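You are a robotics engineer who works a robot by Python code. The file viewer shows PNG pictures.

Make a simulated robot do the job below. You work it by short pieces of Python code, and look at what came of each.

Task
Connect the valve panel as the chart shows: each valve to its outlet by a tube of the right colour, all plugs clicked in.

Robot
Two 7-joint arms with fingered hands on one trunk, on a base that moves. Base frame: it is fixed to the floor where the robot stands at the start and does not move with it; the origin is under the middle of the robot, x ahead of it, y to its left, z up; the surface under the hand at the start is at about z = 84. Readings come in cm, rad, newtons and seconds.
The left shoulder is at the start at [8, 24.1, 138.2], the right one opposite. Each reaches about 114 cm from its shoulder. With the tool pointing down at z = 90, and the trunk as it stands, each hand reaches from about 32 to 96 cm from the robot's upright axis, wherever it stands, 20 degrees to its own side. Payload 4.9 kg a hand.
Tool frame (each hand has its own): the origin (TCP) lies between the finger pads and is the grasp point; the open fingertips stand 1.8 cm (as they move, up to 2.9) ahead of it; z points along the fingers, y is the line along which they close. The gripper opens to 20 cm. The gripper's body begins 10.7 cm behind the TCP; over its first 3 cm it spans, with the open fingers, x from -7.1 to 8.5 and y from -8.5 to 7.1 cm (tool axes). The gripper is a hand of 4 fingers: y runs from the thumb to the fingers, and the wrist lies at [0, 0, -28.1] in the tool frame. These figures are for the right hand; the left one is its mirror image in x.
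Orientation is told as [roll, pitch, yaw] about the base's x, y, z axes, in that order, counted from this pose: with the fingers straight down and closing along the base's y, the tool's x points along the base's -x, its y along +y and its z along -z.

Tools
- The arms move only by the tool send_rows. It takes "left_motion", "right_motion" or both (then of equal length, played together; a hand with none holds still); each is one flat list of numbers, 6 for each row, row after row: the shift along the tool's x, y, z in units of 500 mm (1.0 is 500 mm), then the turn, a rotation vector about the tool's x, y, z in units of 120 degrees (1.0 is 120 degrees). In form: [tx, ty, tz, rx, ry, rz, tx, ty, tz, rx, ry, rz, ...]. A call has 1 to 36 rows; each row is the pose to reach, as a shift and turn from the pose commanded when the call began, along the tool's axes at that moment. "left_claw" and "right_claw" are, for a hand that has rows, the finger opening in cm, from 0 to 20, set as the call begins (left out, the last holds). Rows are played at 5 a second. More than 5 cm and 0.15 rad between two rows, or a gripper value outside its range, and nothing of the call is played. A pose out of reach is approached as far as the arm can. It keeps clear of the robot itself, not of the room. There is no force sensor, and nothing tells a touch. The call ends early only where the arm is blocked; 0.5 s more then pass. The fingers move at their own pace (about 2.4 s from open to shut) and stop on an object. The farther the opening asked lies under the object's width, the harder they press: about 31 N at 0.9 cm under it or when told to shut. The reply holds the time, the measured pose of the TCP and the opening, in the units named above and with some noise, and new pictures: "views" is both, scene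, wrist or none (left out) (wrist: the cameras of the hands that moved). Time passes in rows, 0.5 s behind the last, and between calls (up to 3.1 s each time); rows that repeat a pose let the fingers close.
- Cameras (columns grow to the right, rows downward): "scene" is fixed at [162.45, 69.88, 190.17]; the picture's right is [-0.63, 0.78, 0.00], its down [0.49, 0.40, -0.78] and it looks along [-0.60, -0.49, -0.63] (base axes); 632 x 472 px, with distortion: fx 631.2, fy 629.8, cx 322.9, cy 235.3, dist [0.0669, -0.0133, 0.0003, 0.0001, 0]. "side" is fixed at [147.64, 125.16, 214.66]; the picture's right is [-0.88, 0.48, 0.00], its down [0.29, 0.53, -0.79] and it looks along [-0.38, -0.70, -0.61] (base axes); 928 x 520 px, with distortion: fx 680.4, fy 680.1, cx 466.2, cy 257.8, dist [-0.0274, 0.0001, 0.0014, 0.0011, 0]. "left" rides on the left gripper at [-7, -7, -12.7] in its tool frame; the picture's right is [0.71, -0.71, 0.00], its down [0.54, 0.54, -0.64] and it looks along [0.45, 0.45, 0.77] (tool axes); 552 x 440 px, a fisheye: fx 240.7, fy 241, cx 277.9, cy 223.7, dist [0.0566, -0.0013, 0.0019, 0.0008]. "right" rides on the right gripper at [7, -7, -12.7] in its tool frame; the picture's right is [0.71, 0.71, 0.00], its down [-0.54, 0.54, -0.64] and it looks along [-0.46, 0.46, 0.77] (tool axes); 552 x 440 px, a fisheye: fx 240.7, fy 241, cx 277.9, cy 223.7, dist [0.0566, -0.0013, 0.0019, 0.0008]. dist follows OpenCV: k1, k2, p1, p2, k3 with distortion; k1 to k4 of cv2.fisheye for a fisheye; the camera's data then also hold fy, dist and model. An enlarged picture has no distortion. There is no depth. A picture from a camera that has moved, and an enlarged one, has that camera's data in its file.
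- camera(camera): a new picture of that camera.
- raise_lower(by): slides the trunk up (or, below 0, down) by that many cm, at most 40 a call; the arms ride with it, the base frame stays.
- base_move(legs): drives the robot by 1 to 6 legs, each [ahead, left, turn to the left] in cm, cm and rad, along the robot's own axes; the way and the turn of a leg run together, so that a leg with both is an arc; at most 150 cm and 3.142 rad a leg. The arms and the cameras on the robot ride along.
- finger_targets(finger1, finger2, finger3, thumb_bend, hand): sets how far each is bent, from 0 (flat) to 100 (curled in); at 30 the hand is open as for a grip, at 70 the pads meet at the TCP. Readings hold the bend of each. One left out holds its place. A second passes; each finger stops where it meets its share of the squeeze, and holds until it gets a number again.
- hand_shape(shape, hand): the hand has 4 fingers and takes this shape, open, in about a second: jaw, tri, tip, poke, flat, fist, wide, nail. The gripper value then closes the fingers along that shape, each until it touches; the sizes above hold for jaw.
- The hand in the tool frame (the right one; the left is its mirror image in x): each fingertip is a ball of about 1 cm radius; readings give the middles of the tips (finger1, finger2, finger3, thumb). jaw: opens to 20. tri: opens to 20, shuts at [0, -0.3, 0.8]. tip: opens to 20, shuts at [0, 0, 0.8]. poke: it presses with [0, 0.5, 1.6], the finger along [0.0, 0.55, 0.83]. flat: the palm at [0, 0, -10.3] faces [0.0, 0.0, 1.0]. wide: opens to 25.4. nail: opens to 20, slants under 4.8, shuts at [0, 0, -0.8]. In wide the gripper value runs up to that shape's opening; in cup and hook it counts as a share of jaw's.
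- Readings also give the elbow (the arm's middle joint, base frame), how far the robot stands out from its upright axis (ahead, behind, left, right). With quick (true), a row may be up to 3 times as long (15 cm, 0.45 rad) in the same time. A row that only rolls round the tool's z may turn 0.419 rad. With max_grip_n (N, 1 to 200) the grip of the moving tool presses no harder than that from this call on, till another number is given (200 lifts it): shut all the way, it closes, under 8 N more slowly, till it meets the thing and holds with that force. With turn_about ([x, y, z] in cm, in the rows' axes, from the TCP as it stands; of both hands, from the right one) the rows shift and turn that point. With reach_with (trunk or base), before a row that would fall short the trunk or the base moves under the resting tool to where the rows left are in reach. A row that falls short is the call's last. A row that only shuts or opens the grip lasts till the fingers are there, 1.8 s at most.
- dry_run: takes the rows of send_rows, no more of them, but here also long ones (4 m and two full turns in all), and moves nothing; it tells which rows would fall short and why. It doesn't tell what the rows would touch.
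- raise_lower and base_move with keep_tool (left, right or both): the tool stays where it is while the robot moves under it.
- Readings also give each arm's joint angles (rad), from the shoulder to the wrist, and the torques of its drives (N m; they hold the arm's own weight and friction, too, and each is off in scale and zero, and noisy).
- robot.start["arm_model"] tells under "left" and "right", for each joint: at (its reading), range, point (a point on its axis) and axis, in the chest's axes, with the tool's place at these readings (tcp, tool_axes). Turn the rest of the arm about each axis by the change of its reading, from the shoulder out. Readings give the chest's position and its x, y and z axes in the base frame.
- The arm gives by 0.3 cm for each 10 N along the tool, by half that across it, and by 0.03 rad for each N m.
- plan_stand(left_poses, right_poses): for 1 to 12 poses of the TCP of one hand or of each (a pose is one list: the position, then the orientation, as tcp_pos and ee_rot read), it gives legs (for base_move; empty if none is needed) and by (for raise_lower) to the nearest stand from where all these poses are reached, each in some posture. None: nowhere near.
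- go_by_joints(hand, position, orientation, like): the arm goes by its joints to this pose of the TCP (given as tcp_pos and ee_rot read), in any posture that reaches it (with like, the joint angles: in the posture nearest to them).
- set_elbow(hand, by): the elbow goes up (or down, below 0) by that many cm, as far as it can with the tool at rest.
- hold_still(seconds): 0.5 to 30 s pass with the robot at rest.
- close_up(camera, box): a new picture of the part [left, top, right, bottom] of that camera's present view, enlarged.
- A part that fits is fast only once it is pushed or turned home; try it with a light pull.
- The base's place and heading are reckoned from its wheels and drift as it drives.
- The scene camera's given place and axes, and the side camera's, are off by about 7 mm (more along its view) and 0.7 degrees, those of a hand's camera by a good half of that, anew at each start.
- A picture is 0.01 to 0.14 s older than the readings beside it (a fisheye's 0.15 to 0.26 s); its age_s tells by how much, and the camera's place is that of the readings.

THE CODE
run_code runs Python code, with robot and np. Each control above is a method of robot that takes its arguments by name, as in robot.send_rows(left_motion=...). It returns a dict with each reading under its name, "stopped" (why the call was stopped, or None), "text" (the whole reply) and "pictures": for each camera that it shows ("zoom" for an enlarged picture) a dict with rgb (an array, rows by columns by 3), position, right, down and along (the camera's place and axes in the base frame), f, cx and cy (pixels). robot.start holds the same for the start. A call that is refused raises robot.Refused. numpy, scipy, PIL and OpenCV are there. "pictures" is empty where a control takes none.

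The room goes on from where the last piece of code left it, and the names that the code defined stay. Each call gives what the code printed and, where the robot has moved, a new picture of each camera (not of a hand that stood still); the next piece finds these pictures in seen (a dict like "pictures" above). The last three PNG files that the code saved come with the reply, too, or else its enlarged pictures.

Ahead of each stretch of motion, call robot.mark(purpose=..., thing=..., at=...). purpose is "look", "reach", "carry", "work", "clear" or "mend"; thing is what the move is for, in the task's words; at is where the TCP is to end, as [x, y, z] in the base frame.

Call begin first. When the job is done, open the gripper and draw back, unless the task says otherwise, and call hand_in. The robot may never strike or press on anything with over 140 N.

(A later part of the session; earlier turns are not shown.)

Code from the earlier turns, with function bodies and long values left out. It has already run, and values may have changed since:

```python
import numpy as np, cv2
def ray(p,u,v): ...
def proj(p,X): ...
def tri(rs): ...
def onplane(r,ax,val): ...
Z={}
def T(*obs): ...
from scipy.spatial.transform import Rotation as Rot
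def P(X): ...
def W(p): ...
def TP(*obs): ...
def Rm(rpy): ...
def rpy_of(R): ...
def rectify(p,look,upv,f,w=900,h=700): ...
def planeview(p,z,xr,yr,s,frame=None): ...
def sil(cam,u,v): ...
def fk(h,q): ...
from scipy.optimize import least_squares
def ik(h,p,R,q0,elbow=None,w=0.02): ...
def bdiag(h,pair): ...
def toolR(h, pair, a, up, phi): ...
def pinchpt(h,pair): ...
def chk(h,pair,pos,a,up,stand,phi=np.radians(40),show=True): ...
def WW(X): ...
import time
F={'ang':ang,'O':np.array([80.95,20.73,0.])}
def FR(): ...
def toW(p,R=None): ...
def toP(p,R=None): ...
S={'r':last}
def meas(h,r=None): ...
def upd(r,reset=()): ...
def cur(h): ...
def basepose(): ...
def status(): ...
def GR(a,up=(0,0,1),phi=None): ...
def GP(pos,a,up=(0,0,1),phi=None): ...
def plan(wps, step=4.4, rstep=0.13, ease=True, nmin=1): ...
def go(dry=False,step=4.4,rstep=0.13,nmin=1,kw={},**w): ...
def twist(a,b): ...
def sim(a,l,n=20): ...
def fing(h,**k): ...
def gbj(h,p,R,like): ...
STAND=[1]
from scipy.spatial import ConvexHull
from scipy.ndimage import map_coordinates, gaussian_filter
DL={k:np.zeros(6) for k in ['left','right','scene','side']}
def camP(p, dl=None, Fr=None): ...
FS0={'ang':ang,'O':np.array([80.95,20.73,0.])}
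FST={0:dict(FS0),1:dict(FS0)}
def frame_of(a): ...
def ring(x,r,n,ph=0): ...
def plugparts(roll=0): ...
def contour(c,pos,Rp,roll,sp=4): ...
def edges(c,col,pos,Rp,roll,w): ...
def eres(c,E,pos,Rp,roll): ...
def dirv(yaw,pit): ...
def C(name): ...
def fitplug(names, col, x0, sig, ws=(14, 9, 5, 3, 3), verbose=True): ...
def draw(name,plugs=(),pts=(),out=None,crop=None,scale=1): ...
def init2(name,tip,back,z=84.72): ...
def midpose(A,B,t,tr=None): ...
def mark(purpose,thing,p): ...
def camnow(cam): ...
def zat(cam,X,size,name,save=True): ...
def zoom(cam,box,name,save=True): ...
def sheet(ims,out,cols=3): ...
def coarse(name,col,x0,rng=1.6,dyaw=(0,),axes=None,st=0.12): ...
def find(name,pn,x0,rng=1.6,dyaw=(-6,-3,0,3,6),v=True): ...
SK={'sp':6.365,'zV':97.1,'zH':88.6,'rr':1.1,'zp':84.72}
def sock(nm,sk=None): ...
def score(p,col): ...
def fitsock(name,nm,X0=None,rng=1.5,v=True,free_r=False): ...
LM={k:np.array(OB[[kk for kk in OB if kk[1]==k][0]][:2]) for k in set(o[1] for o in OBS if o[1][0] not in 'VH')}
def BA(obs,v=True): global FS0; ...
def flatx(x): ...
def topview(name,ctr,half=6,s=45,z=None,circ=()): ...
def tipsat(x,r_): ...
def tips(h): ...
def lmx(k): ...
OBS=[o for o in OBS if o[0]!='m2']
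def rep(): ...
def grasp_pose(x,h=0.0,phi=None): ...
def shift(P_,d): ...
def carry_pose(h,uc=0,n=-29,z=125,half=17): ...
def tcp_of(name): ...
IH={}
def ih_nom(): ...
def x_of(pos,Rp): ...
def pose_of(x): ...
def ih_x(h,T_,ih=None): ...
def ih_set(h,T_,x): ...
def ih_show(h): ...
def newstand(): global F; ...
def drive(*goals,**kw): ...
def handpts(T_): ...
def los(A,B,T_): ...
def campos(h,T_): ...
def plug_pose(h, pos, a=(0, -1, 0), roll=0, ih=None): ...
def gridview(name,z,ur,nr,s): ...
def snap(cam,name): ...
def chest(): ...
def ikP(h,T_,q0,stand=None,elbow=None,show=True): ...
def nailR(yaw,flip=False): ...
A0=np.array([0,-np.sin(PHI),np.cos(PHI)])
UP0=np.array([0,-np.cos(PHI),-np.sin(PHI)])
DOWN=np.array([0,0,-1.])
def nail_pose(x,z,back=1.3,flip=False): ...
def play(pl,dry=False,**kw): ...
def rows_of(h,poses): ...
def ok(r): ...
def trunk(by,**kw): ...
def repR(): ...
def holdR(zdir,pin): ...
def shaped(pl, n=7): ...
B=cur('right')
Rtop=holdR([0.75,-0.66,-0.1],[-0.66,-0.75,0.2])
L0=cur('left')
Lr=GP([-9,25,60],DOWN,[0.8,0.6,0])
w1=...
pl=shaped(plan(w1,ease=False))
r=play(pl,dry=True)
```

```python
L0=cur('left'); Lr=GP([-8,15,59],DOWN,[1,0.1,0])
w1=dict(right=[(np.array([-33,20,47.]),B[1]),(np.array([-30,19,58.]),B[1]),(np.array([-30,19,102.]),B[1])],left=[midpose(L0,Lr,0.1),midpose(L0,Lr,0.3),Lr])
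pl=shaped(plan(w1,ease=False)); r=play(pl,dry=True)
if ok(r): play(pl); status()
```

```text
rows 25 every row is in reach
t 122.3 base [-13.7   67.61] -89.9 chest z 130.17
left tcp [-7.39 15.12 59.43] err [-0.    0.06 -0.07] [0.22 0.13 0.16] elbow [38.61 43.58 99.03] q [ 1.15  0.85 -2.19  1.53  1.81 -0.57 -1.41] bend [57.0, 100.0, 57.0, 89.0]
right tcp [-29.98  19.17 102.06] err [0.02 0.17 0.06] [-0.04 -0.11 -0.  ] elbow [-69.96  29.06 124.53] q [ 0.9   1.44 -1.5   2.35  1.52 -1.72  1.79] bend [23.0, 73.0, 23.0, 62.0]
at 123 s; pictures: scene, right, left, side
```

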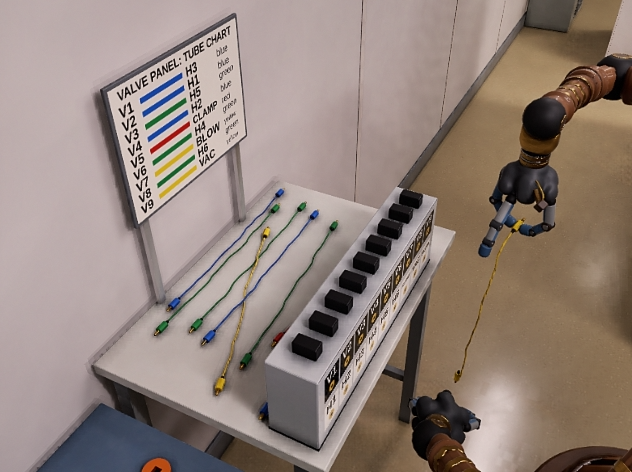

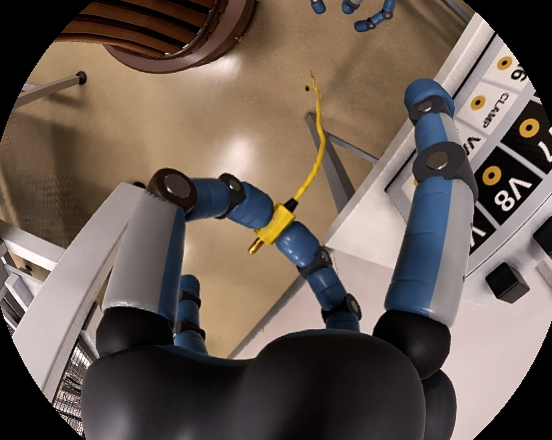

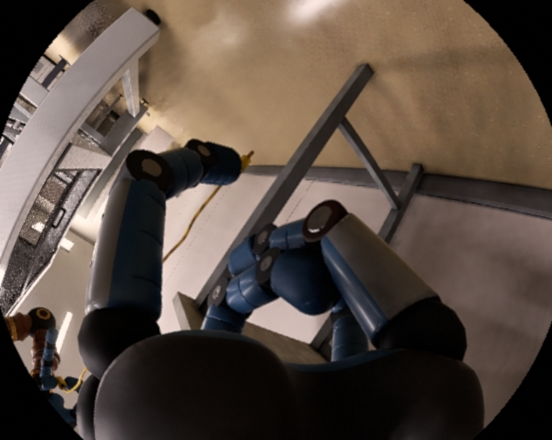

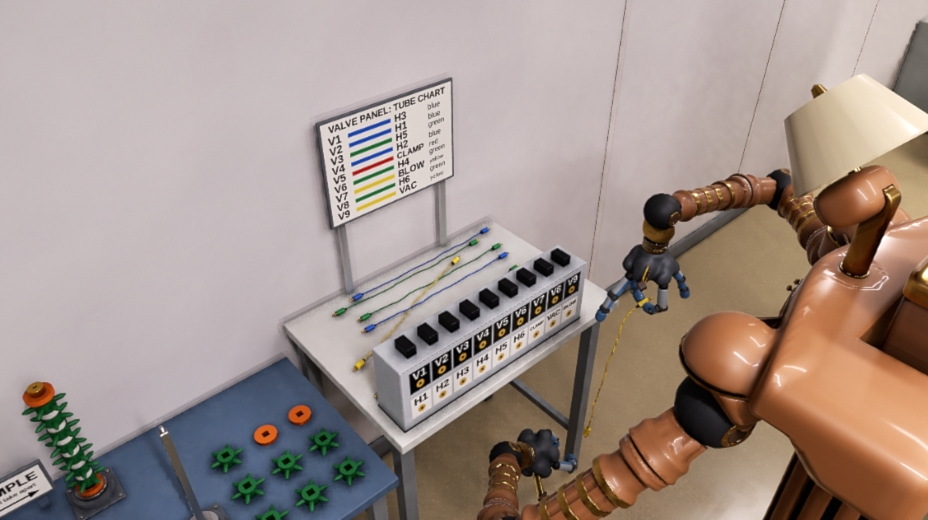

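```python
def blob(name,col):
    c=C(name); m=(score(c,col)>0.32).astype(np.uint8); dt=cv2.distanceTransform(m,cv2.DIST_L2,5); j=np.unravel_index(np.argmax(gaussian_filter(dt,2)),dt.shape); return j[1],j[0],dt.max()
X=tri([ray(camnow('scene'),458,377),ray(camnow('side'),587,433)])[0]; print(X)
ims=[]
for i in range(4):
    zat('scene',X,90,'w1',0); zat('side',X,130,'w2',0)
    a,b=blob('w1','y'),blob('w2','y'); X_,e=tri([ray(C('w1'),*a[:2]),ray(C('w2'),*b[:2])])
    ims+=[Z['w1']['rgb'][::2,::2],Z['w2']['rgb'][::2,::2]]
    r=upd(robot.hold_still(seconds=0.5)); print(r['time_s'],X_,e)
sheet(ims,'a',4)
```

```text
[-22.53  14.4   53.81]
129.2 [-60.49  15.41  16.63] [2.7846695689955263, 2.7846695689955343]
131.7 [-60.8   15.24  16.24] [2.8178510542343815, 2.817851054234401]
134.1 [-62.84  14.12  12.71] [3.2938537351538164, 3.2938537351538444]
136.6 [-71.97   9.69   1.07] [3.14861237807963, 3.1486123780796076]
at 137 s; pictures: scene, side, a.png
```

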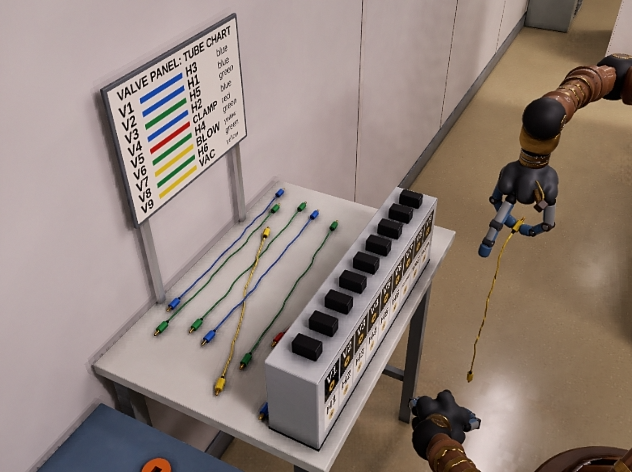

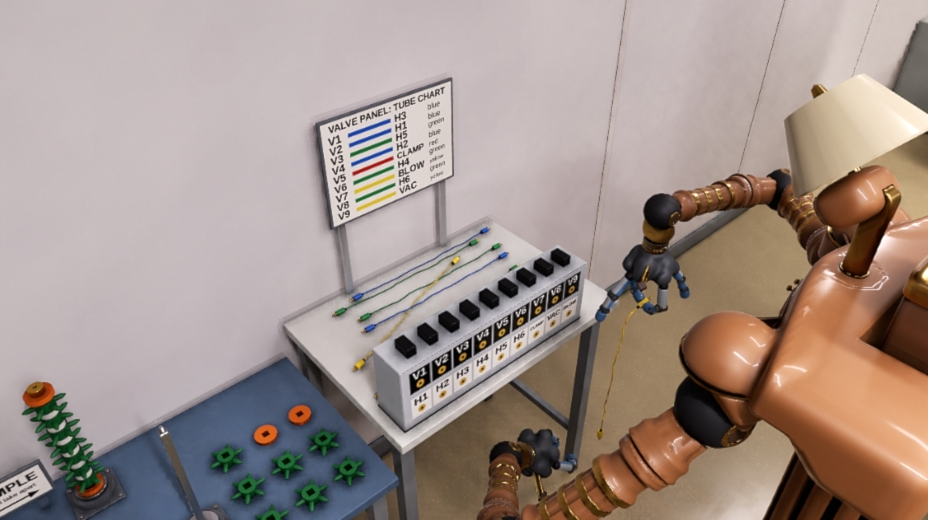

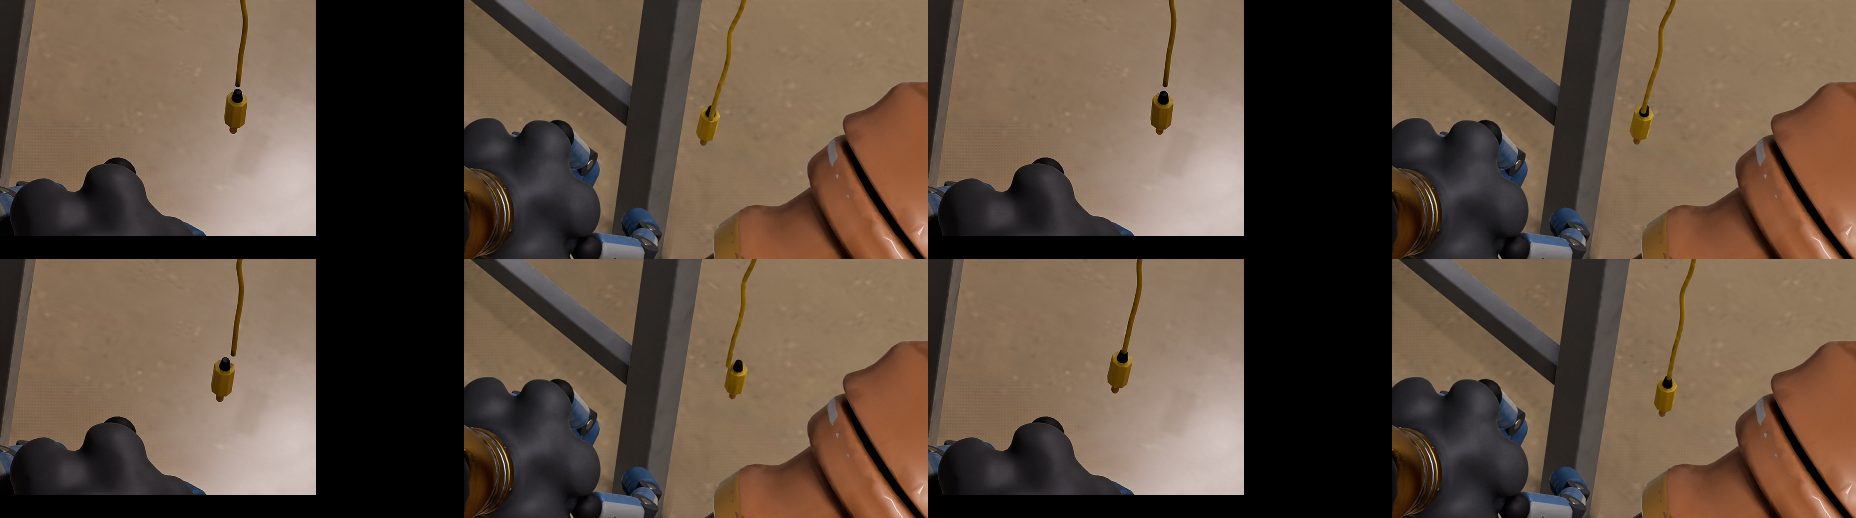

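```python
def fitp(names,col,pos,Rp,sp=(.3,.3,.3),sr=(.3,.15,.15),ws=(14,9,5,3,3),v=True,prior=None):
    # pose fit; priors (about prior or start) along the plug's own axes: shift, then roll/pitch/yaw
    cs=[C(n) for n in names]; p0,R0_=prior if prior is not None else (np.array(pos,float),Rp); sig=np.r_[sp,sr]
    y=np.r_[R0_.T@(pos-p0),Rot.from_matrix(R0_.T@Rp).as_rotvec()]
    un=lambda y:(p0+R0_@y[:3],R0_@Rot.from_rotvec(y[3:]).as_matrix())
    for w in ws:
        Es=[edges(c,col,*un(y),0,w) for c in cs]
        def f(y):
            pp,RR=un(y); e=np.concatenate([eres(c,E[0],pp,RR,0) for c,E in zip(cs,Es)]); sc=max(w/4,0.8)
            return np.r_[np.sign(e)*sc*np.sqrt(np.log1p((e/sc)**2))*0.4,y/sig]
        y=least_squares(f,y,x_scale=np.minimum(sig,0.1)).x
    pp,RR=un(y); info=['%d/%d'%((np.abs(eres(c,E[0],pp,RR,0))<1.2).sum(),E[1]) for c,E in zip(cs,Es)]
    if v: print(names,pp,'axis',RR[:,0],'d',y[:3],np.degrees(y[3:]).round(1),info)
    return pp,RR
def coarsep(name,col,pos,Rp,rng=1.5,st=None,axes=None):
    c=C(name); sb,sp_=np.clip(score(c,col),0,0.6),np.clip(score(c,'pin'),0,0.5); cs=contour(c,pos,Rp,0,sp=5)
    q=np.array([e[4] for e in cs]); nr=np.array([e[5] for e in cs]); k=np.array([e[0] for e in cs])
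    d=pos-c['position']; dist=np.linalg.norm(d); ax=frame_of(d).T[1:] if axes is None else np.array(axes,float); st=st or max(0.08,rng/35)
    g=np.arange(-rng,rng+1e-6,st); D=(g[:,None,None]*ax[0]+g[None,:,None]*ax[1]).reshape(-1,3)
    du=proj(c,pos+D)-proj(c,pos); o=max(2.0,max(0.12,st)*c['f']/dist); tot=np.zeros(len(D))
    for kk,sc in ((0,sb),(1,sp_)):
        if (k==kk).any():
            for sg in (-1,1):
                pts=(q[k==kk]+sg*o*nr[k==kk])[None]+du[:,None]; tot-=sg*map_coordinates(sc,[pts[...,1],pts[...,0]],order=1,mode='nearest').sum(1)
    j=np.argmax(tot); return pos+D[j],tot[j]/len(q)
def drawp(name,plugs=(),pts=(),half=None,scale=1):
    c=C(name); im=np.ascontiguousarray(c['rgb'].copy())
    if scale!=1: im=cv2.resize(im,None,fx=scale,fy=scale,interpolation=cv2.INTER_CUBIC)
    sc=lambda u:((u+0.5)*scale-0.5)
    for pos,Rp in plugs:
        for part in plugparts(0):
            uv=proj(c,part@Rp.T+pos); cv2.polylines(im,[(sc(uv[ConvexHull(uv).vertices])*16).astype(np.int32)],True,(255,0,255),1,cv2.LINE_AA,4)
    for X in pts:
        u=sc(proj(c,X)[0]); cv2.drawMarker(im,(int(round(u[0])),int(round(u[1]))),(0,255,255),cv2.MARKER_CROSS,9,1)
    if half:
        u=sc(proj(c,plugs[0][0] if len(plugs) else pts[0])[0]); Hh,Ww=im.shape[:2]; x=int(np.clip(u[0]-half,0,max(0,Ww-2*half))); y=int(np.clip(u[1]-half,0,max(0,Hh-2*half))); im=im[y:y+2*half,x:x+2*half]
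    return im
RD=frame_of(DOWN); X=np.array([-26,16.5,52.]); smp={'scene':[],'side':[]}; ims=[]
for i in range(3):
    for cam,sz in (('scene',80),('side',116)):
        zat(cam,X,sz,'w1',0); p,s_=coarsep('w1','y',X,RD,rng=6); smp[cam].append(p); ims.append(drawp('w1',[(p,RD)],half=150)); print(cam,p,round(s_,2))
Xe,e=tri([(camnow(c)['position'],(lambda d:d/np.linalg.norm(d))(np.mean(smp[c],0)-camnow(c)['position'])) for c in smp]); print(Xe,e)
sheet(ims,'a',6)
```

```text
scene [-25.66  16.89  51.67] 0.33
side [-25.55  16.78  51.56] 0.27
scene [-25.66  16.89  51.67] 0.33
side [-25.55  16.78  51.56] 0.27
scene [-25.66  16.89  51.67] 0.33
side [-25.55  16.78  51.56] 0.27
[-25.3   16.95  52.02] [0.05241148890679922, 0.05241148890678587]
at 137 s; pictures: a.png
```

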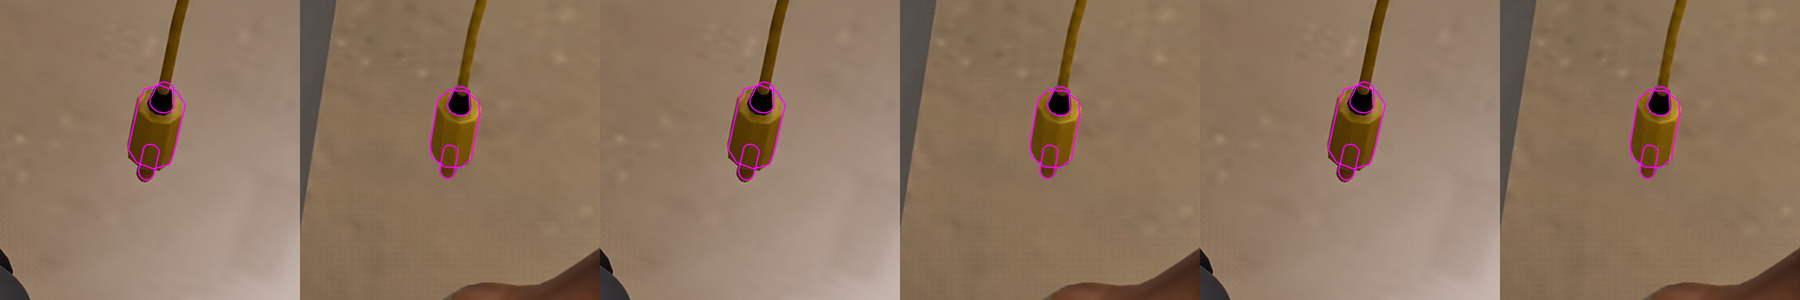

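```python
ts=[]
for i in range(5):
    r=upd(robot.hold_still(seconds=0.5)); ts.append(r['time_s'])
    zat('scene',Xe,80,'wa%d'%i,0); zat('side',Xe,116,'wb%d'%i,0)
Xs=[]
for i in range(5):
    a,_=coarsep('wa%d'%i,'y',Xe,RD,rng=4,axes=np.eye(3)[:2]); b,_=coarsep('wb%d'%i,'y',Xe,RD,rng=4,axes=np.eye(3)[:2]); print(ts[i],a,b); Xs+=[a,b]
print(np.mean(Xs,0))
```

```text
137.2 [-25.18  16.95  52.02] [-25.3   16.95  52.02]
137.7 [-25.18  16.95  52.02] [-25.3   16.95  52.02]
138.2 [-25.18  16.95  52.02] [-25.3   16.95  52.02]
138.7 [-25.18  16.95  52.02] [-25.3   16.95  52.02]
139.2 [-25.18  16.95  52.02] [-25.3   16.95  52.02]
[-25.24  16.95  52.02]
at 139 s; pictures: scene, side, 211_zoom.png, 213_zoom.png, 214_zoom.png
```

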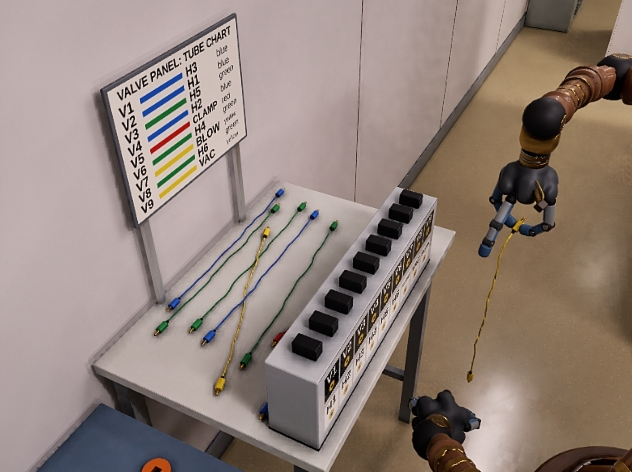

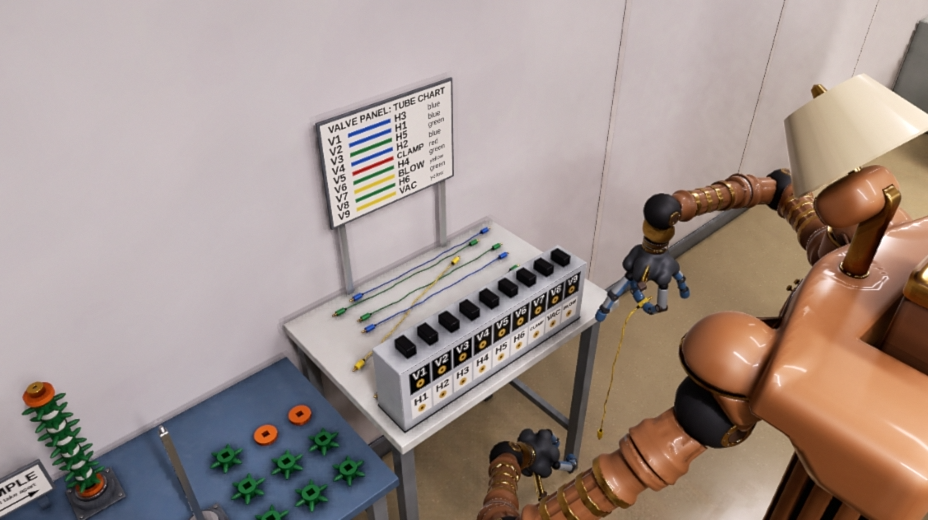

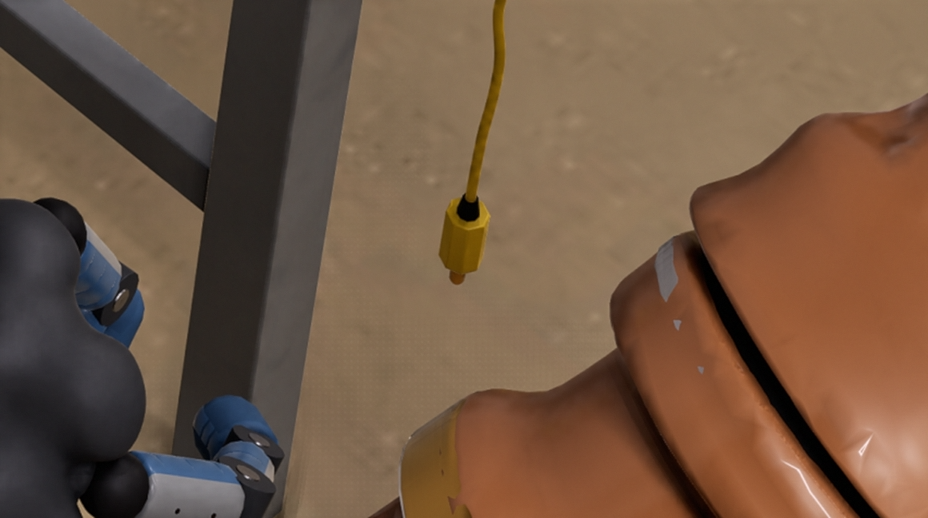

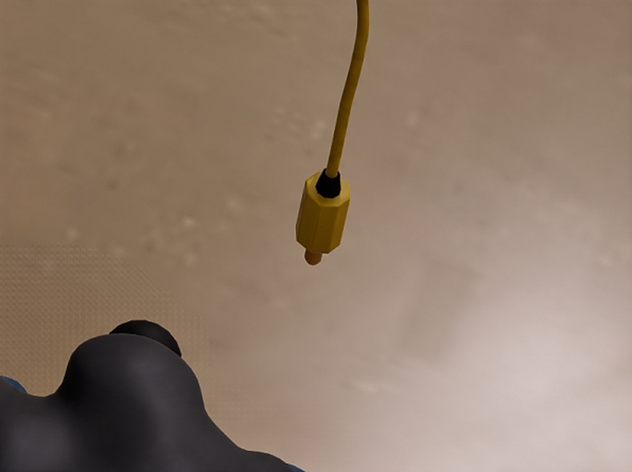

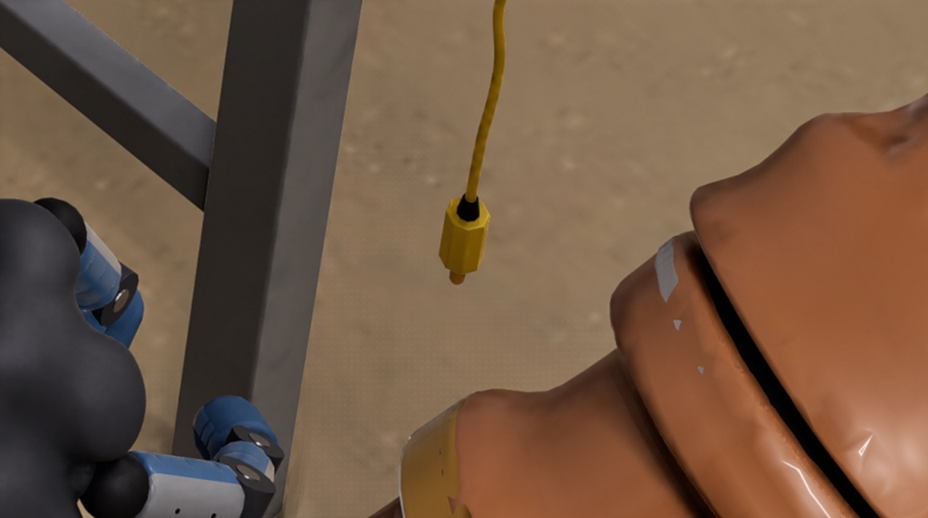

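```python
def addsock(n,ks,rng=1.5,minin=28,v=True):
    out=[]
    for k in ks:
        u=proj(C(n),sock(k))[0]; Hh,Ww=Z[n]['rgb'].shape[:2]
        if not(0<u[0]<Ww and 0<u[1]<Hh): continue
        r=fitsock(n,k,rng=rng,v=v)
        if r and r[1]>=minin: OBS.append((n,k,proj(C(n),r[0])[0],0.7)); out.append(k)
    return out
ALL=[a+str(i) for a in 'VH' for i in range(1,10)]
zoom('right',[450,30,550,130],'d3',0); zoom('right',[455,105,552,202],'d4',0)
for n in ['d1','d2','d3','d4']: addsock(n,ALL)
zat('left',Xe,92,'w3',0); zat('right',Xe,92,'w4',0)
p3,_=coarsep('w3','y',Xe,RD,rng=2.5); p4,_=coarsep('w4','y',Xe,RD,rng=2.5); print(p3,p4)
sheet([drawp('d3',pts=[sock(k) for k in ALL]),drawp('d4',pts=[sock(k) for k in ALL]),drawp('w3',[(p3,RD)]),drawp('w4',[(p4,RD)])],'a',4)
```

```text
d1 V3 not found
d1 V4 [0.28 0.   0.27] r 1.092 45
d1 V5 [0.39 0.   0.25] r 1.100 17
d2 V6 not found
d2 V7 [0.6  0.   0.24] r 1.096 46
d2 V8 not found
d2 V9 not found
d2 H7 not found
d2 H8 not found
d2 H9 [0.79 0.   0.34] r 1.083 40
d3 V7 [-0.07  0.    0.29] r 1.094 60
d3 H5 [-0.24  0.    0.45] r 1.100 32
d3 H6 [-0.14  0.    0.41] r 1.096 60
d3 H7 [-0.05  0.    0.38] r 1.101 60
d4 V7 [-0.07  0.    0.29] r 1.093 60
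d4 V8 [0.03 0.   0.26] r 1.094 60
d4 H5 [-0.24  0.    0.44] r 1.098 32
d4 H6 [-0.14  0.    0.41] r 1.094 60
d4 H7 [-0.04  0.    0.37] r 1.100 60
d4 H8 not found
d4 H9 [-1.45  0.   -0.01] r 1.100 9
[-25.28  16.65  52.15] [-25.28  16.69  52.04]
at 139 s; pictures: none, as the robot has not moved
```

```python
LP={}
def BA(obs,v=True):
    global FS0
    lms=sorted(set(o[1] for o in obs if o[1][0] not in 'VHP')); lps=sorted(set(o[1] for o in obs if o[1][0]=='P'))
    stands=sorted(set(Z[o[0]]['stand'] for o in obs if Z[o[0]]['cam'] in('left','right'))|{0})
    grp=lambda n:(Z[n]['cam'],Z[n]['stand'],tuple(np.round(Z[n]['position'],0)))
    groups=sorted(set(grp(o[0]) for o in obs if Z[o[0]]['cam'] in('left','right'))); cams=['left','right','scene','side']
    x0=np.concatenate([DL[c] for c in cams]+[[SK['sp'],SK['zV'],SK['zH'],SK['zp']]]+[[FST[s]['ang'],*FST[s]['O'][:2]] for s in stands]+[LM[k] for k in lms]+[LP[k] for k in lps]+[np.zeros(6*len(groups))])
    byp={}
    for o in obs: byp.setdefault(o[0],[]).append(o)
    gi={n:groups.index(grp(n)) for n in byp if Z[n]['cam'] in('left','right')}
    lite={n:{k:v_ for k,v_ in Z[n].items() if k[0]!='_' and k!='rgb'} for n in byp}
    def unpack(x):
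        dl={c:x[6*i:6*i+6] for i,c in enumerate(cams)}; sk=dict(sp=x[24],zV=x[25],zH=x[26],zp=x[27]); i=28
        fs={s:{'ang':x[i+3*j],'O':np.array([x[i+3*j+1],x[i+3*j+2],0])} for j,s in enumerate(stands)}; i+=3*len(stands)
        lm={k:x[i+2*j:i+2*j+2] for j,k in enumerate(lms)}; i+=2*len(lms)
        lp={k:x[i+3*j:i+3*j+3] for j,k in enumerate(lps)}; i+=3*len(lps)
        return dl,sk,fs,lm,lp,x[i:].reshape(-1,6)
    cache={}
    def f(x,raw=False):
        dl,sk,fs,lm,lp,gn=unpack(x); e=[];rw={}
        for n,os in byp.items():
            p=lite[n]; hand=n in gi; d_=dl[p['cam']]+(gn[gi[n]] if hand else 0); fr=fs[p['stand'] if hand else 0]
            key=(tuple(d_),fr['ang'],tuple(fr['O']))
            if cache.get(n,(None,))[0]!=key: cache[n]=(key,camP(p,d_,fr))
            c=cache[n][1]
            X=np.array([sock(o[1],sk) if o[1][0] in 'VH' else lp[o[1]] if o[1][0]=='P' else np.r_[lm[o[1]],sk['zp']] for o in os])
            d=proj(c,X)-np.array([o[2] for o in os]); rw[n]=d; e.append((d/np.array([o[3] for o in os])[:,None]).ravel())
        if raw: return rw
        e=np.concatenate(e); e=np.sign(e)*3*np.sqrt(np.log1p((e/3)**2))
        pr=[dl[c]/np.r_[[0.3]*3,[0.005]*3] for c in cams[:2]]+[dl[c]/np.r_[[0.6,0.6,1.0],[0.009]*3] for c in cams[2:]]
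        return np.concatenate([e]+pr+[(gn/np.r_[[0.08]*3,[0.002]*3]).ravel()])
    s=least_squares(f,x0,x_scale='jac',max_nfev=12); dl,sk,fs,lm,lp,gn=unpack(s.x)
    cov=np.sqrt(np.diag(np.linalg.pinv(s.jac.T@s.jac)))
    for c in cams: DL[c]=dl[c].copy()
    SK.update(sk); LM.update(lm); LP.update(lp); FS0=fs[0]
    for k in fs:
        if k in FST: FST[k].update(fs[k])
    if v:
        for i,c in enumerate(cams): print(c,DL[c][:3],np.degrees(DL[c][3:]),'+-',cov[6*i:6*i+3],np.degrees(cov[6*i+3:6*i+6]))
        print({k:round(float(x),3) for k,x in SK.items()},cov[24:28]); print({s_:(round(float(np.degrees(fs[s_]['ang'])),2),fs[s_]['O'][:2]) for s_ in stands[-2:]})
        print({n:round(float(np.sqrt((d**2).mean())),1) for n,d in f(s.x,True).items() if np.sqrt((d**2).mean())>0.6}, 'cost',s.cost,'max group shift',np.abs(gn[:,:3]).max().round(2))
zat('scene',Xe,60,'w1',0); zat('side',Xe,90,'w2',0); ims=[]
LP['P1']=Xe+[0,0,1.0]
for n in ['w1','w2','w3','w4']:
    p,_=coarsep(n,'y',Xe,RD,rng=1.5); p,R_=fitp([n],'y',p,RD,sr=(.3,.1,.1),ws=(6,4,3,3)); ims.append(drawp(n,[(p,R_)],half=150))
    if n!='w4': OBS.append((n,'P1',proj(C(n),p-R_[:,0])[0],1.2))
sheet(ims,'a',4)
assert FST[STAND[0]] is F
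t=time.time(); BA(OBS); print(time.time()-t,LP)
```

```text
['w1'] [-25.28  16.91  52.  ] axis [-0.01  0.   -1.  ] d [ 0.03 -0.04 -0.02] [ 3.5 -0.2  0.8] ['62/76']
['w2'] [-25.31  16.98  52.  ] axis [-0.02 -0.   -1.  ] d [-0.02  0.02 -0.04] [0.5 0.3 0.9] ['66/70']
['w3'] [-25.38  16.59  52.18] axis [-0.02 -0.   -1.  ] d [ 0.01  0.09 -0.01] [-15.6   0.    1.3] ['65/100']
['w4'] [-25.3   16.68  52.04] axis [-0.02 -0.01 -1.  ] d [ 0.   -0.02 -0.05] [-1.3  0.3  0.9] ['24/25']
left [ 0.09  0.08 -0.01] [-0.03  0.17  0.2 ] +- [0.1  0.11 0.12] [0.13 0.13 0.1 ]
right [ 0.23 -0.16 -0.76] [0.08 0.14 0.1 ] +- [0.1  0.08 0.14] [0.09 0.09 0.11]
scene [ 0.57 -0.27 -2.15] [ 0.11 -0.4  -0.28] +- [0.3  0.23 0.28] [0.06 0.1  0.09]
side [ 0.01 -0.16  0.4 ] [ 0.15 -0.    0.05] +- [0.36 0.27 0.37] [0.07 0.1  0.09]
{'sp': 6.393, 'zV': 97.548, 'zH': 89.057, 'rr': 1.1, 'zp': 84.614} [0.01 0.1  0.11 0.13]
{2: (12.28, array([79.56, 19.85])), 3: (12.12, array([79.64, 19.33]))}
{} cost 24.552568722435414 max group shift 0.1
9.17178201675415 {'P1': array([-25.44,  16.87,  53.12])}
at 139 s; pictures: a.png
```

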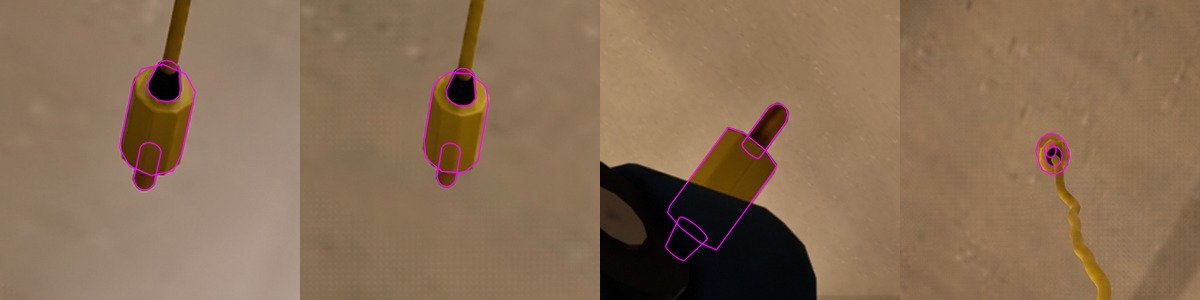

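```python
BACK=1.75; PIN=np.array([0,0,0.9])
def ih_nom(): return dict(p=PIN+A0*BACK,R=np.stack([A0,np.cross(UP0,A0),UP0],1))
HP=(LP['P1']-[0,0,1.0],RD)
def hang_pose(face,up,off=0):
    up=np.array(up,float); up/=np.linalg.norm(up); return GP(np.array(face)+[0,0,BACK]+up*off,DOWN,up)
UPB=np.array([1.,0,0])
mark('reach','free plug of the yellow tube',hang_pose(HP[0],UPB)[0])
w=dict(left=[hang_pose(HP[0],UPB,3.0)]); r=go(dry=True,**w)
if ok(r): go(step=3.5,**w); status()
```

```text
rows 5 every row is in reach
t 140.8 base [-14.1   67.85] -89.8 chest z 130.15
left tcp [-21.69  16.87  54.19] err [ 0.05  0.01 -0.25] [-0.06  0.16  0.27] elbow [27.52 38.6  94.7 ] q [ 0.82  0.7  -2.06  1.33  1.77 -0.52 -1.41] bend [57.0, 100.0, 57.0, 93.0]
right tcp [-30.28  19.35 102.04] err [-0.03  0.17  0.04] [-0.04 -0.11  0.  ] elbow [-70.1   29.42 124.2 ] q [ 0.9   1.43 -1.5   2.35  1.52 -1.72  1.79] bend [23.0, 73.0, 23.0, 62.0]
at 141 s; pictures: scene, left, side
```

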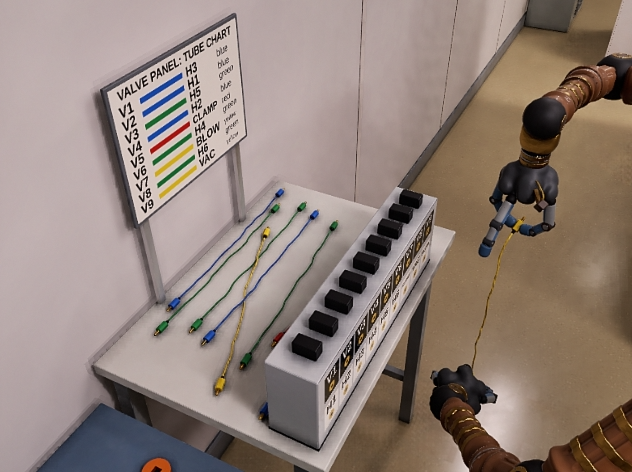

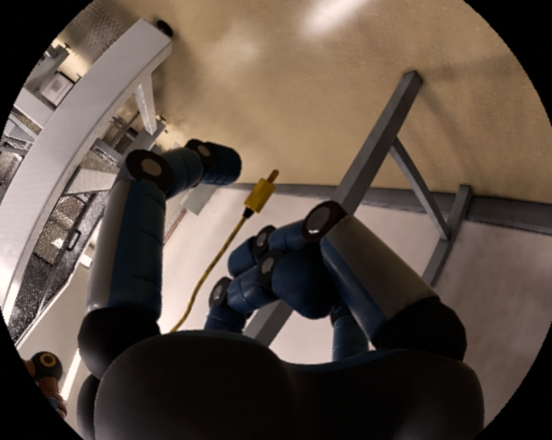

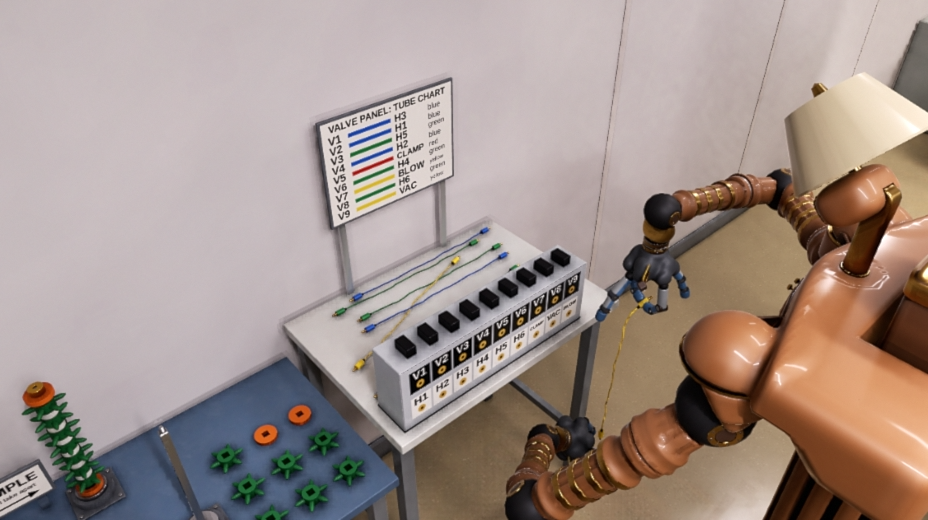

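```python
def look3(col,pose,cams=('left','scene','side'),rng=1.0,pre='w',sp=(.5,.5,.5),sr=(.3,.1,.1),half=170,joint=True):
    sz={'left':92,'right':92,'scene':60,'side':90}; ns=[]; out={}
    for c in cams: zat(c,pose[0],sz[c],pre+c,0); ns.append(pre+c)
    for n in ns:
        p,_=coarsep(n,col,*pose,rng=rng); out[n]=fitp([n],col,p,pose[1],sp=sp,sr=sr,ws=(7,4,3,3))
    if len(ns)>1:
        X,e=tri([(C(n)['position'],(lambda d:d/np.linalg.norm(d))(out[n][0]-C(n)['position'])) for n in ns]); print('tri',X,np.round(e,2)); out['X']=X
    sheet([drawp(n,[out[n]],half=half if n[len(pre):] in('scene','side') else 236) for n in ns],'a',4)
    return out
o=look3('y',HP)
```

```text
['wleft'] [-25.97  16.81  52.04] axis [ 0.02  0.01 -1.  ] d [ 0.11  0.48 -0.17] [-14.1  -0.6  -1.4] ['163/177']
['wscene'] [-25.52  17.05  52.16] axis [-0.    0.02 -1.  ] d [-0.01  0.02 -0.01] [ 1.  -1.1  0. ] ['10/79']
['wside'] [-25.62  17.04  52.15] axis [-0.02 -0.   -1.  ] d [-0.    0.   -0.04] [0.1 0.2 1. ] ['64/70']
tri [-25.56  17.02  52.15] [0.06 0.04 0.05]
at 141 s; pictures: a.png
```

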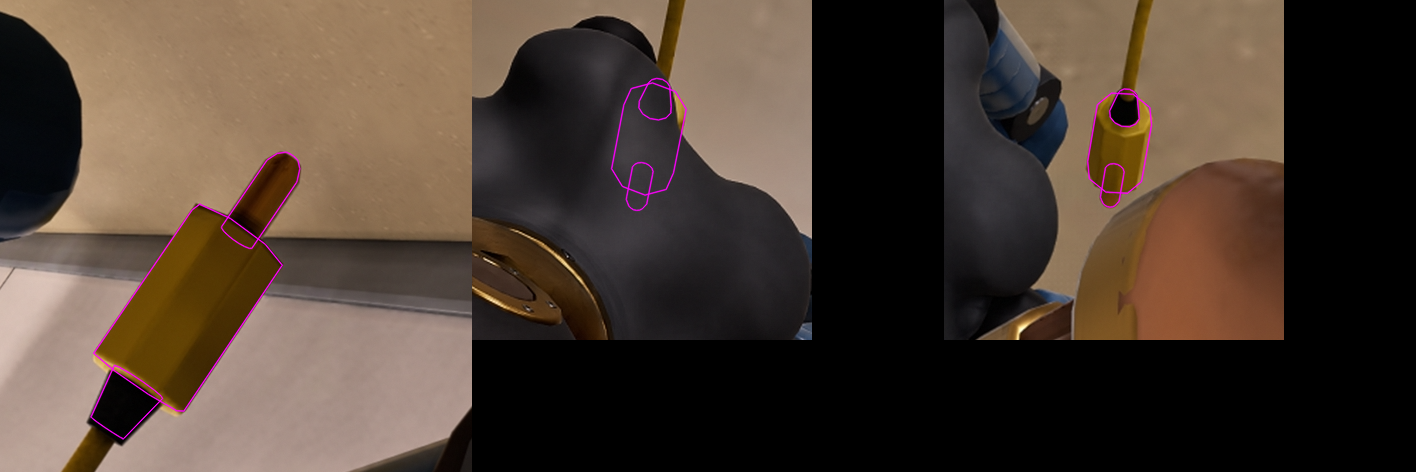

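```python
HP=(o['X'],RD); OBS+=[(n,'P2',proj(C(n),o[n][0]-o[n][1][:,0])[0],1.2) for n in []]
Z['cal1']=dict(Z['wleft']); Z['cal1']['name']='cal1'; CAL1=(o['X'].copy(),o['wleft'][1].copy())
go(left=[hang_pose(HP[0],UPB,0)],step=1.5)
r=fing('left',finger1=70,finger3=70); print(r['left_fingertips'],r['left_bend']); rep()
IH['left']=ih_nom()
def ih_pose(h,T_=None):
    T_=T_ or toP(*meas(h)); return T_[0]+T_[1]@IH[h]['p'],T_[1]@IH[h]['R']
o=look3('y',HP,cams=('left','side'))
```

```text
[[-1.88, 0.01, 1.01], [-0.03, -2.39, -7.4], [1.84, 0.07, 1.08], [-0.03, 2.63, -3.33]] [66.0, 100.0, 66.0, 91.0]
left err [-0.02 -0.11 -0.08] tips z [53.76 53.77] [-1.88  0.01  1.01  1.84  0.07  1.08] tq [ 0.21 17.87  8.69 10.37  0.75  0.16  0.16]
right err [-0.06  0.04  0.05] tips z [101.66 101.67] [ 12.08  -0.04   0.34 -12.07  -0.05   0.43] tq [-1.16 24.38 12.31  0.67 -0.04  0.14 -0.01]
['wleft'] [-25.9   16.84  52.16] axis [-0.03  0.02 -1.  ] d [ 0.03  0.34 -0.14] [12.4 -0.8  1.7] ['149/202']
['wside'] [-25.74  17.04  52.26] axis [-0.01 -0.   -1.  ] d [ 0.01 -0.02 -0.  ] [0.  0.3 0.4] ['16/70']
tri [-25.76  16.96  52.21] [0.06 0.06]
at 145 s; pictures: scene, left, side, a.png
```

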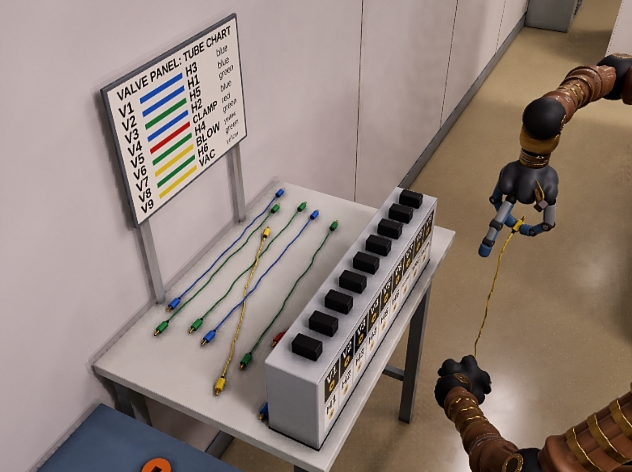

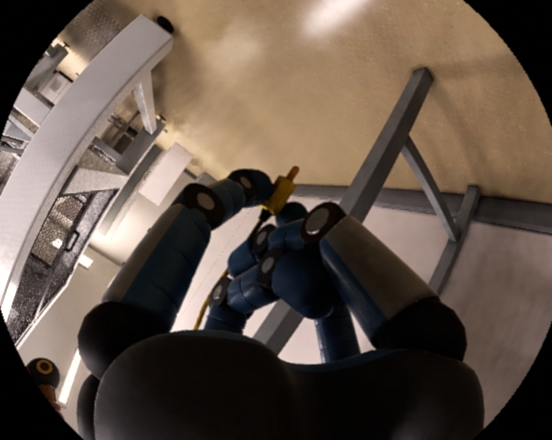

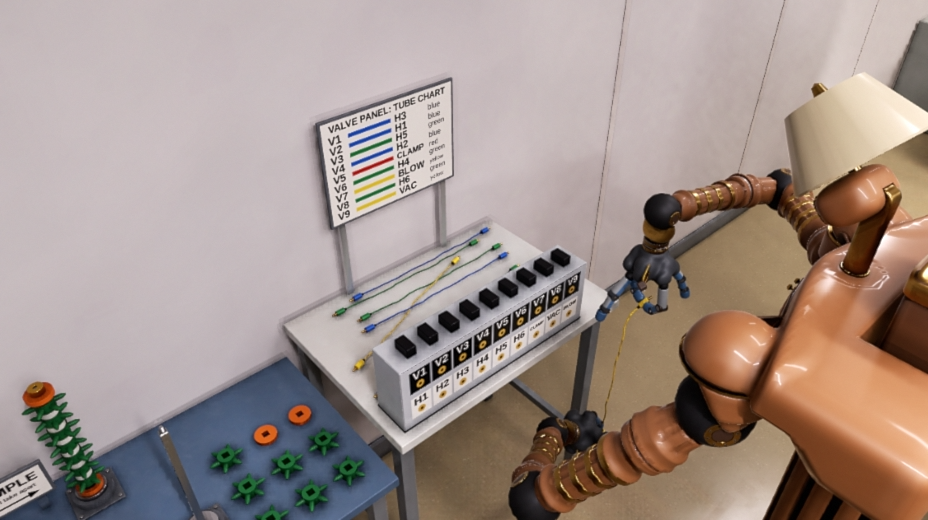

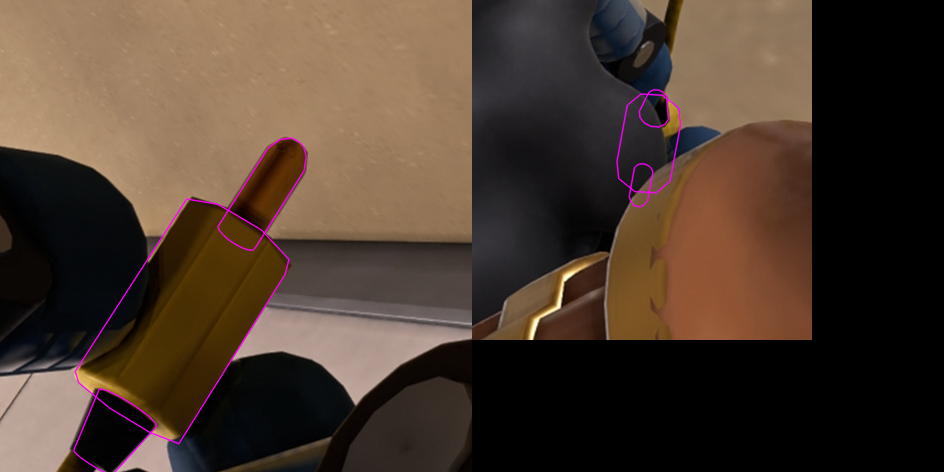

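```python
def ih_setp(h,T_,pose):
    IH[h]=dict(p=T_[1].T@(pose[0]-T_[0]),R=T_[1].T@pose[1])
def ih_show(h):
    n0=ih_nom(); d=n0['R'].T@(IH[h]['p']-PIN); a=n0['R'].T@IH[h]['R'][:,0]
    print(h,'face from pinch (ax,left,up)',d,'axis left/up deg',np.degrees(a[1:]).round(1))
ih_setp('left',tcp_of('wleft'),(o['X'],o['wleft'][1])); ih_show('left')
def cordlen(pl):
    n=len(next(iter(pl.values()))); g=lambda h,i:(pl[h][i][0] if h in pl else cur(h)[0]); return np.array([np.linalg.norm(g('left',i)-g('right',i)) for i in range(n)]).round(0)
Tb=plug_pose('left',sock('H9')+[0,4.5,0],roll=20); L0=cur('left'); B=cur('right')
mark('carry','yellow tube to BLOW',plug_pose('left',sock('H9'),roll=20)[0])
Lm=plug_pose('left',[-24,14,70],a=[0,-0.7,-0.7],roll=80); Lm2=plug_pose('left',[-25,11,85],a=[0,-1,-0.1],roll=40)
Ra=(np.array([-52,20,95.]),B[1])
w=dict(left=[Lm,Lm2,Tb],right=[midpose(B,Ra,0.55),midpose(B,Ra,0.9),Ra])
pl=plan(w,step=3.5,rstep=0.11); print(cordlen(pl)); r=play(pl,dry=True)
if ok(r): play(pl); status(); rep()
```

```text
left face from pinch (ax,left,up) [ 1.85  0.19 -0.15] axis left/up deg [ 0.8 -1.4]
[47. 44. 42. 40. 38. 36. 34. 33. 32. 31. 30. 29. 29. 28. 28. 28. 28. 28. 29. 30. 30.]
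rows 21 every row is in reach
t 150.2 base [-14.1   67.85] -89.8 chest z 130.12
left tcp [-25.4    6.8   89.84] err [ 0.04 -0.14 -0.01] [0.04 0.25 0.34] elbow [ 23.43  26.14 103.55] q [ 0.48  0.95 -1.72  2.14  0.23 -1.5  -1.44] bend [66.0, 100.0, 67.0, 91.0]
right tcp [-52.2   20.15  95.16] err [-0.2   0.15  0.16] [-0.18  0.01  0.12] elbow [-81.18  50.08 122.18] q [ 1.44  1.4  -1.66  2.32  1.37 -1.63  1.23] bend [23.0, 73.0, 23.0, 62.0]
left err [ 0.04 -0.14 -0.01] tips z [88.46 89.59] [-1.5  -0.06  1.26  1.37 -0.1   1.1 ] tq [ 0.67 21.21 12.35  8.55 -1.05  0.38  0.14]
right err [-0.2   0.15  0.16] tips z [94.76 94.79] [ 12.08  -0.04   0.34 -12.07  -0.05   0.43] tq [-1.29 24.61 12.34  2.33 -0.08  0.2  -0.04]
at 150 s; pictures: scene, right, left, side
```

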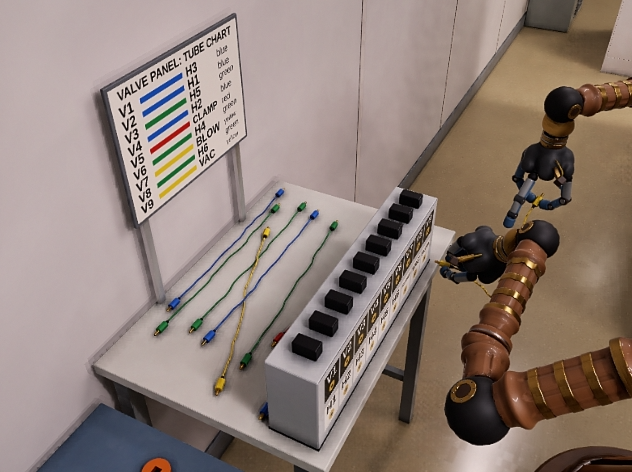

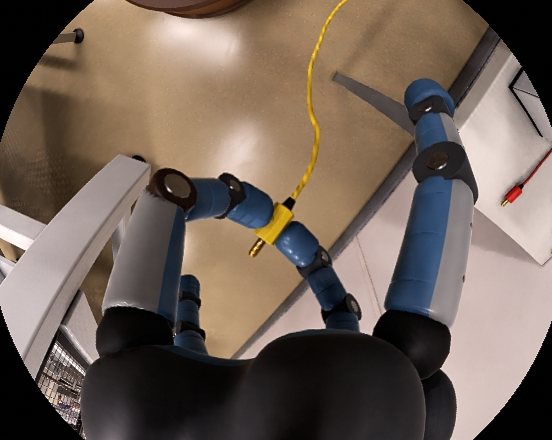

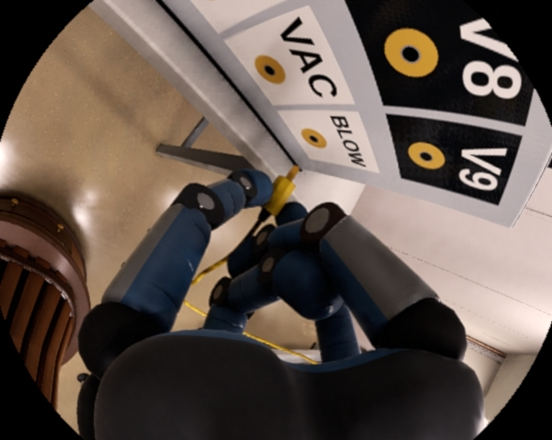

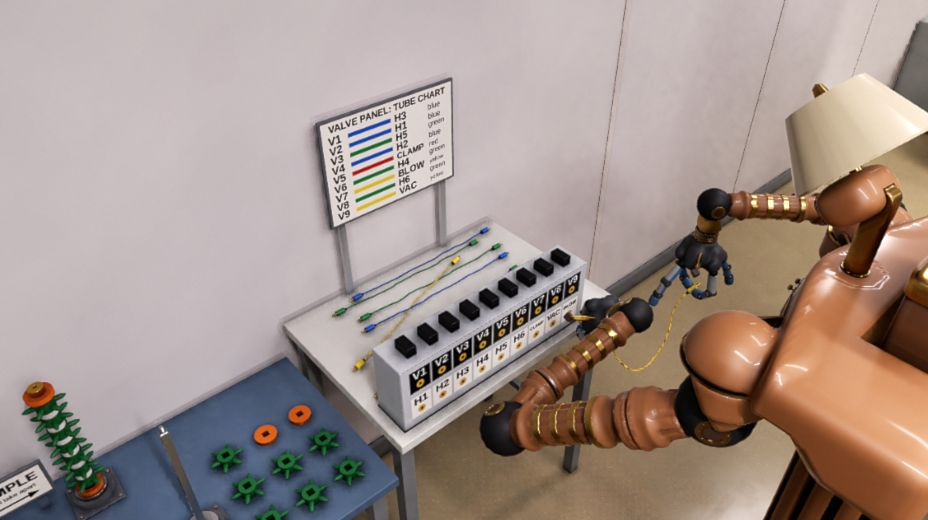

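```python
P0=ih_pose('left')
zat('left',P0[0]+[0,-1,0],92,'i1',0); zat('scene',P0[0],50,'i2',0); zat('side',P0[0],70,'i3',0)
f1=fitp(['i1'],'y',*P0,sp=(.3,.3,.3),sr=(.4,.2,.2),ws=(25,14,8,4,3)); ih_setp('left',tcp_of('i1'),f1); ih_show('left')
sheet([drawp('i1',[f1],[sock('H9')]),drawp('i2',[f1],[sock('H9')]),drawp('i3',[f1],[sock('H9')])],'a',3)
```

```text
['i1'] [-25.9    4.08  88.66] axis [ 0.06 -1.    0.08] d [ 0.28  0.43 -0.33] [ 1.9 -2.5 -4.8] ['147/198']
left face from pinch (ax,left,up) [ 2.1   0.06 -0.62] axis left/up deg [2.2 3.9]
at 150 s; pictures: none, as the robot has not moved
```

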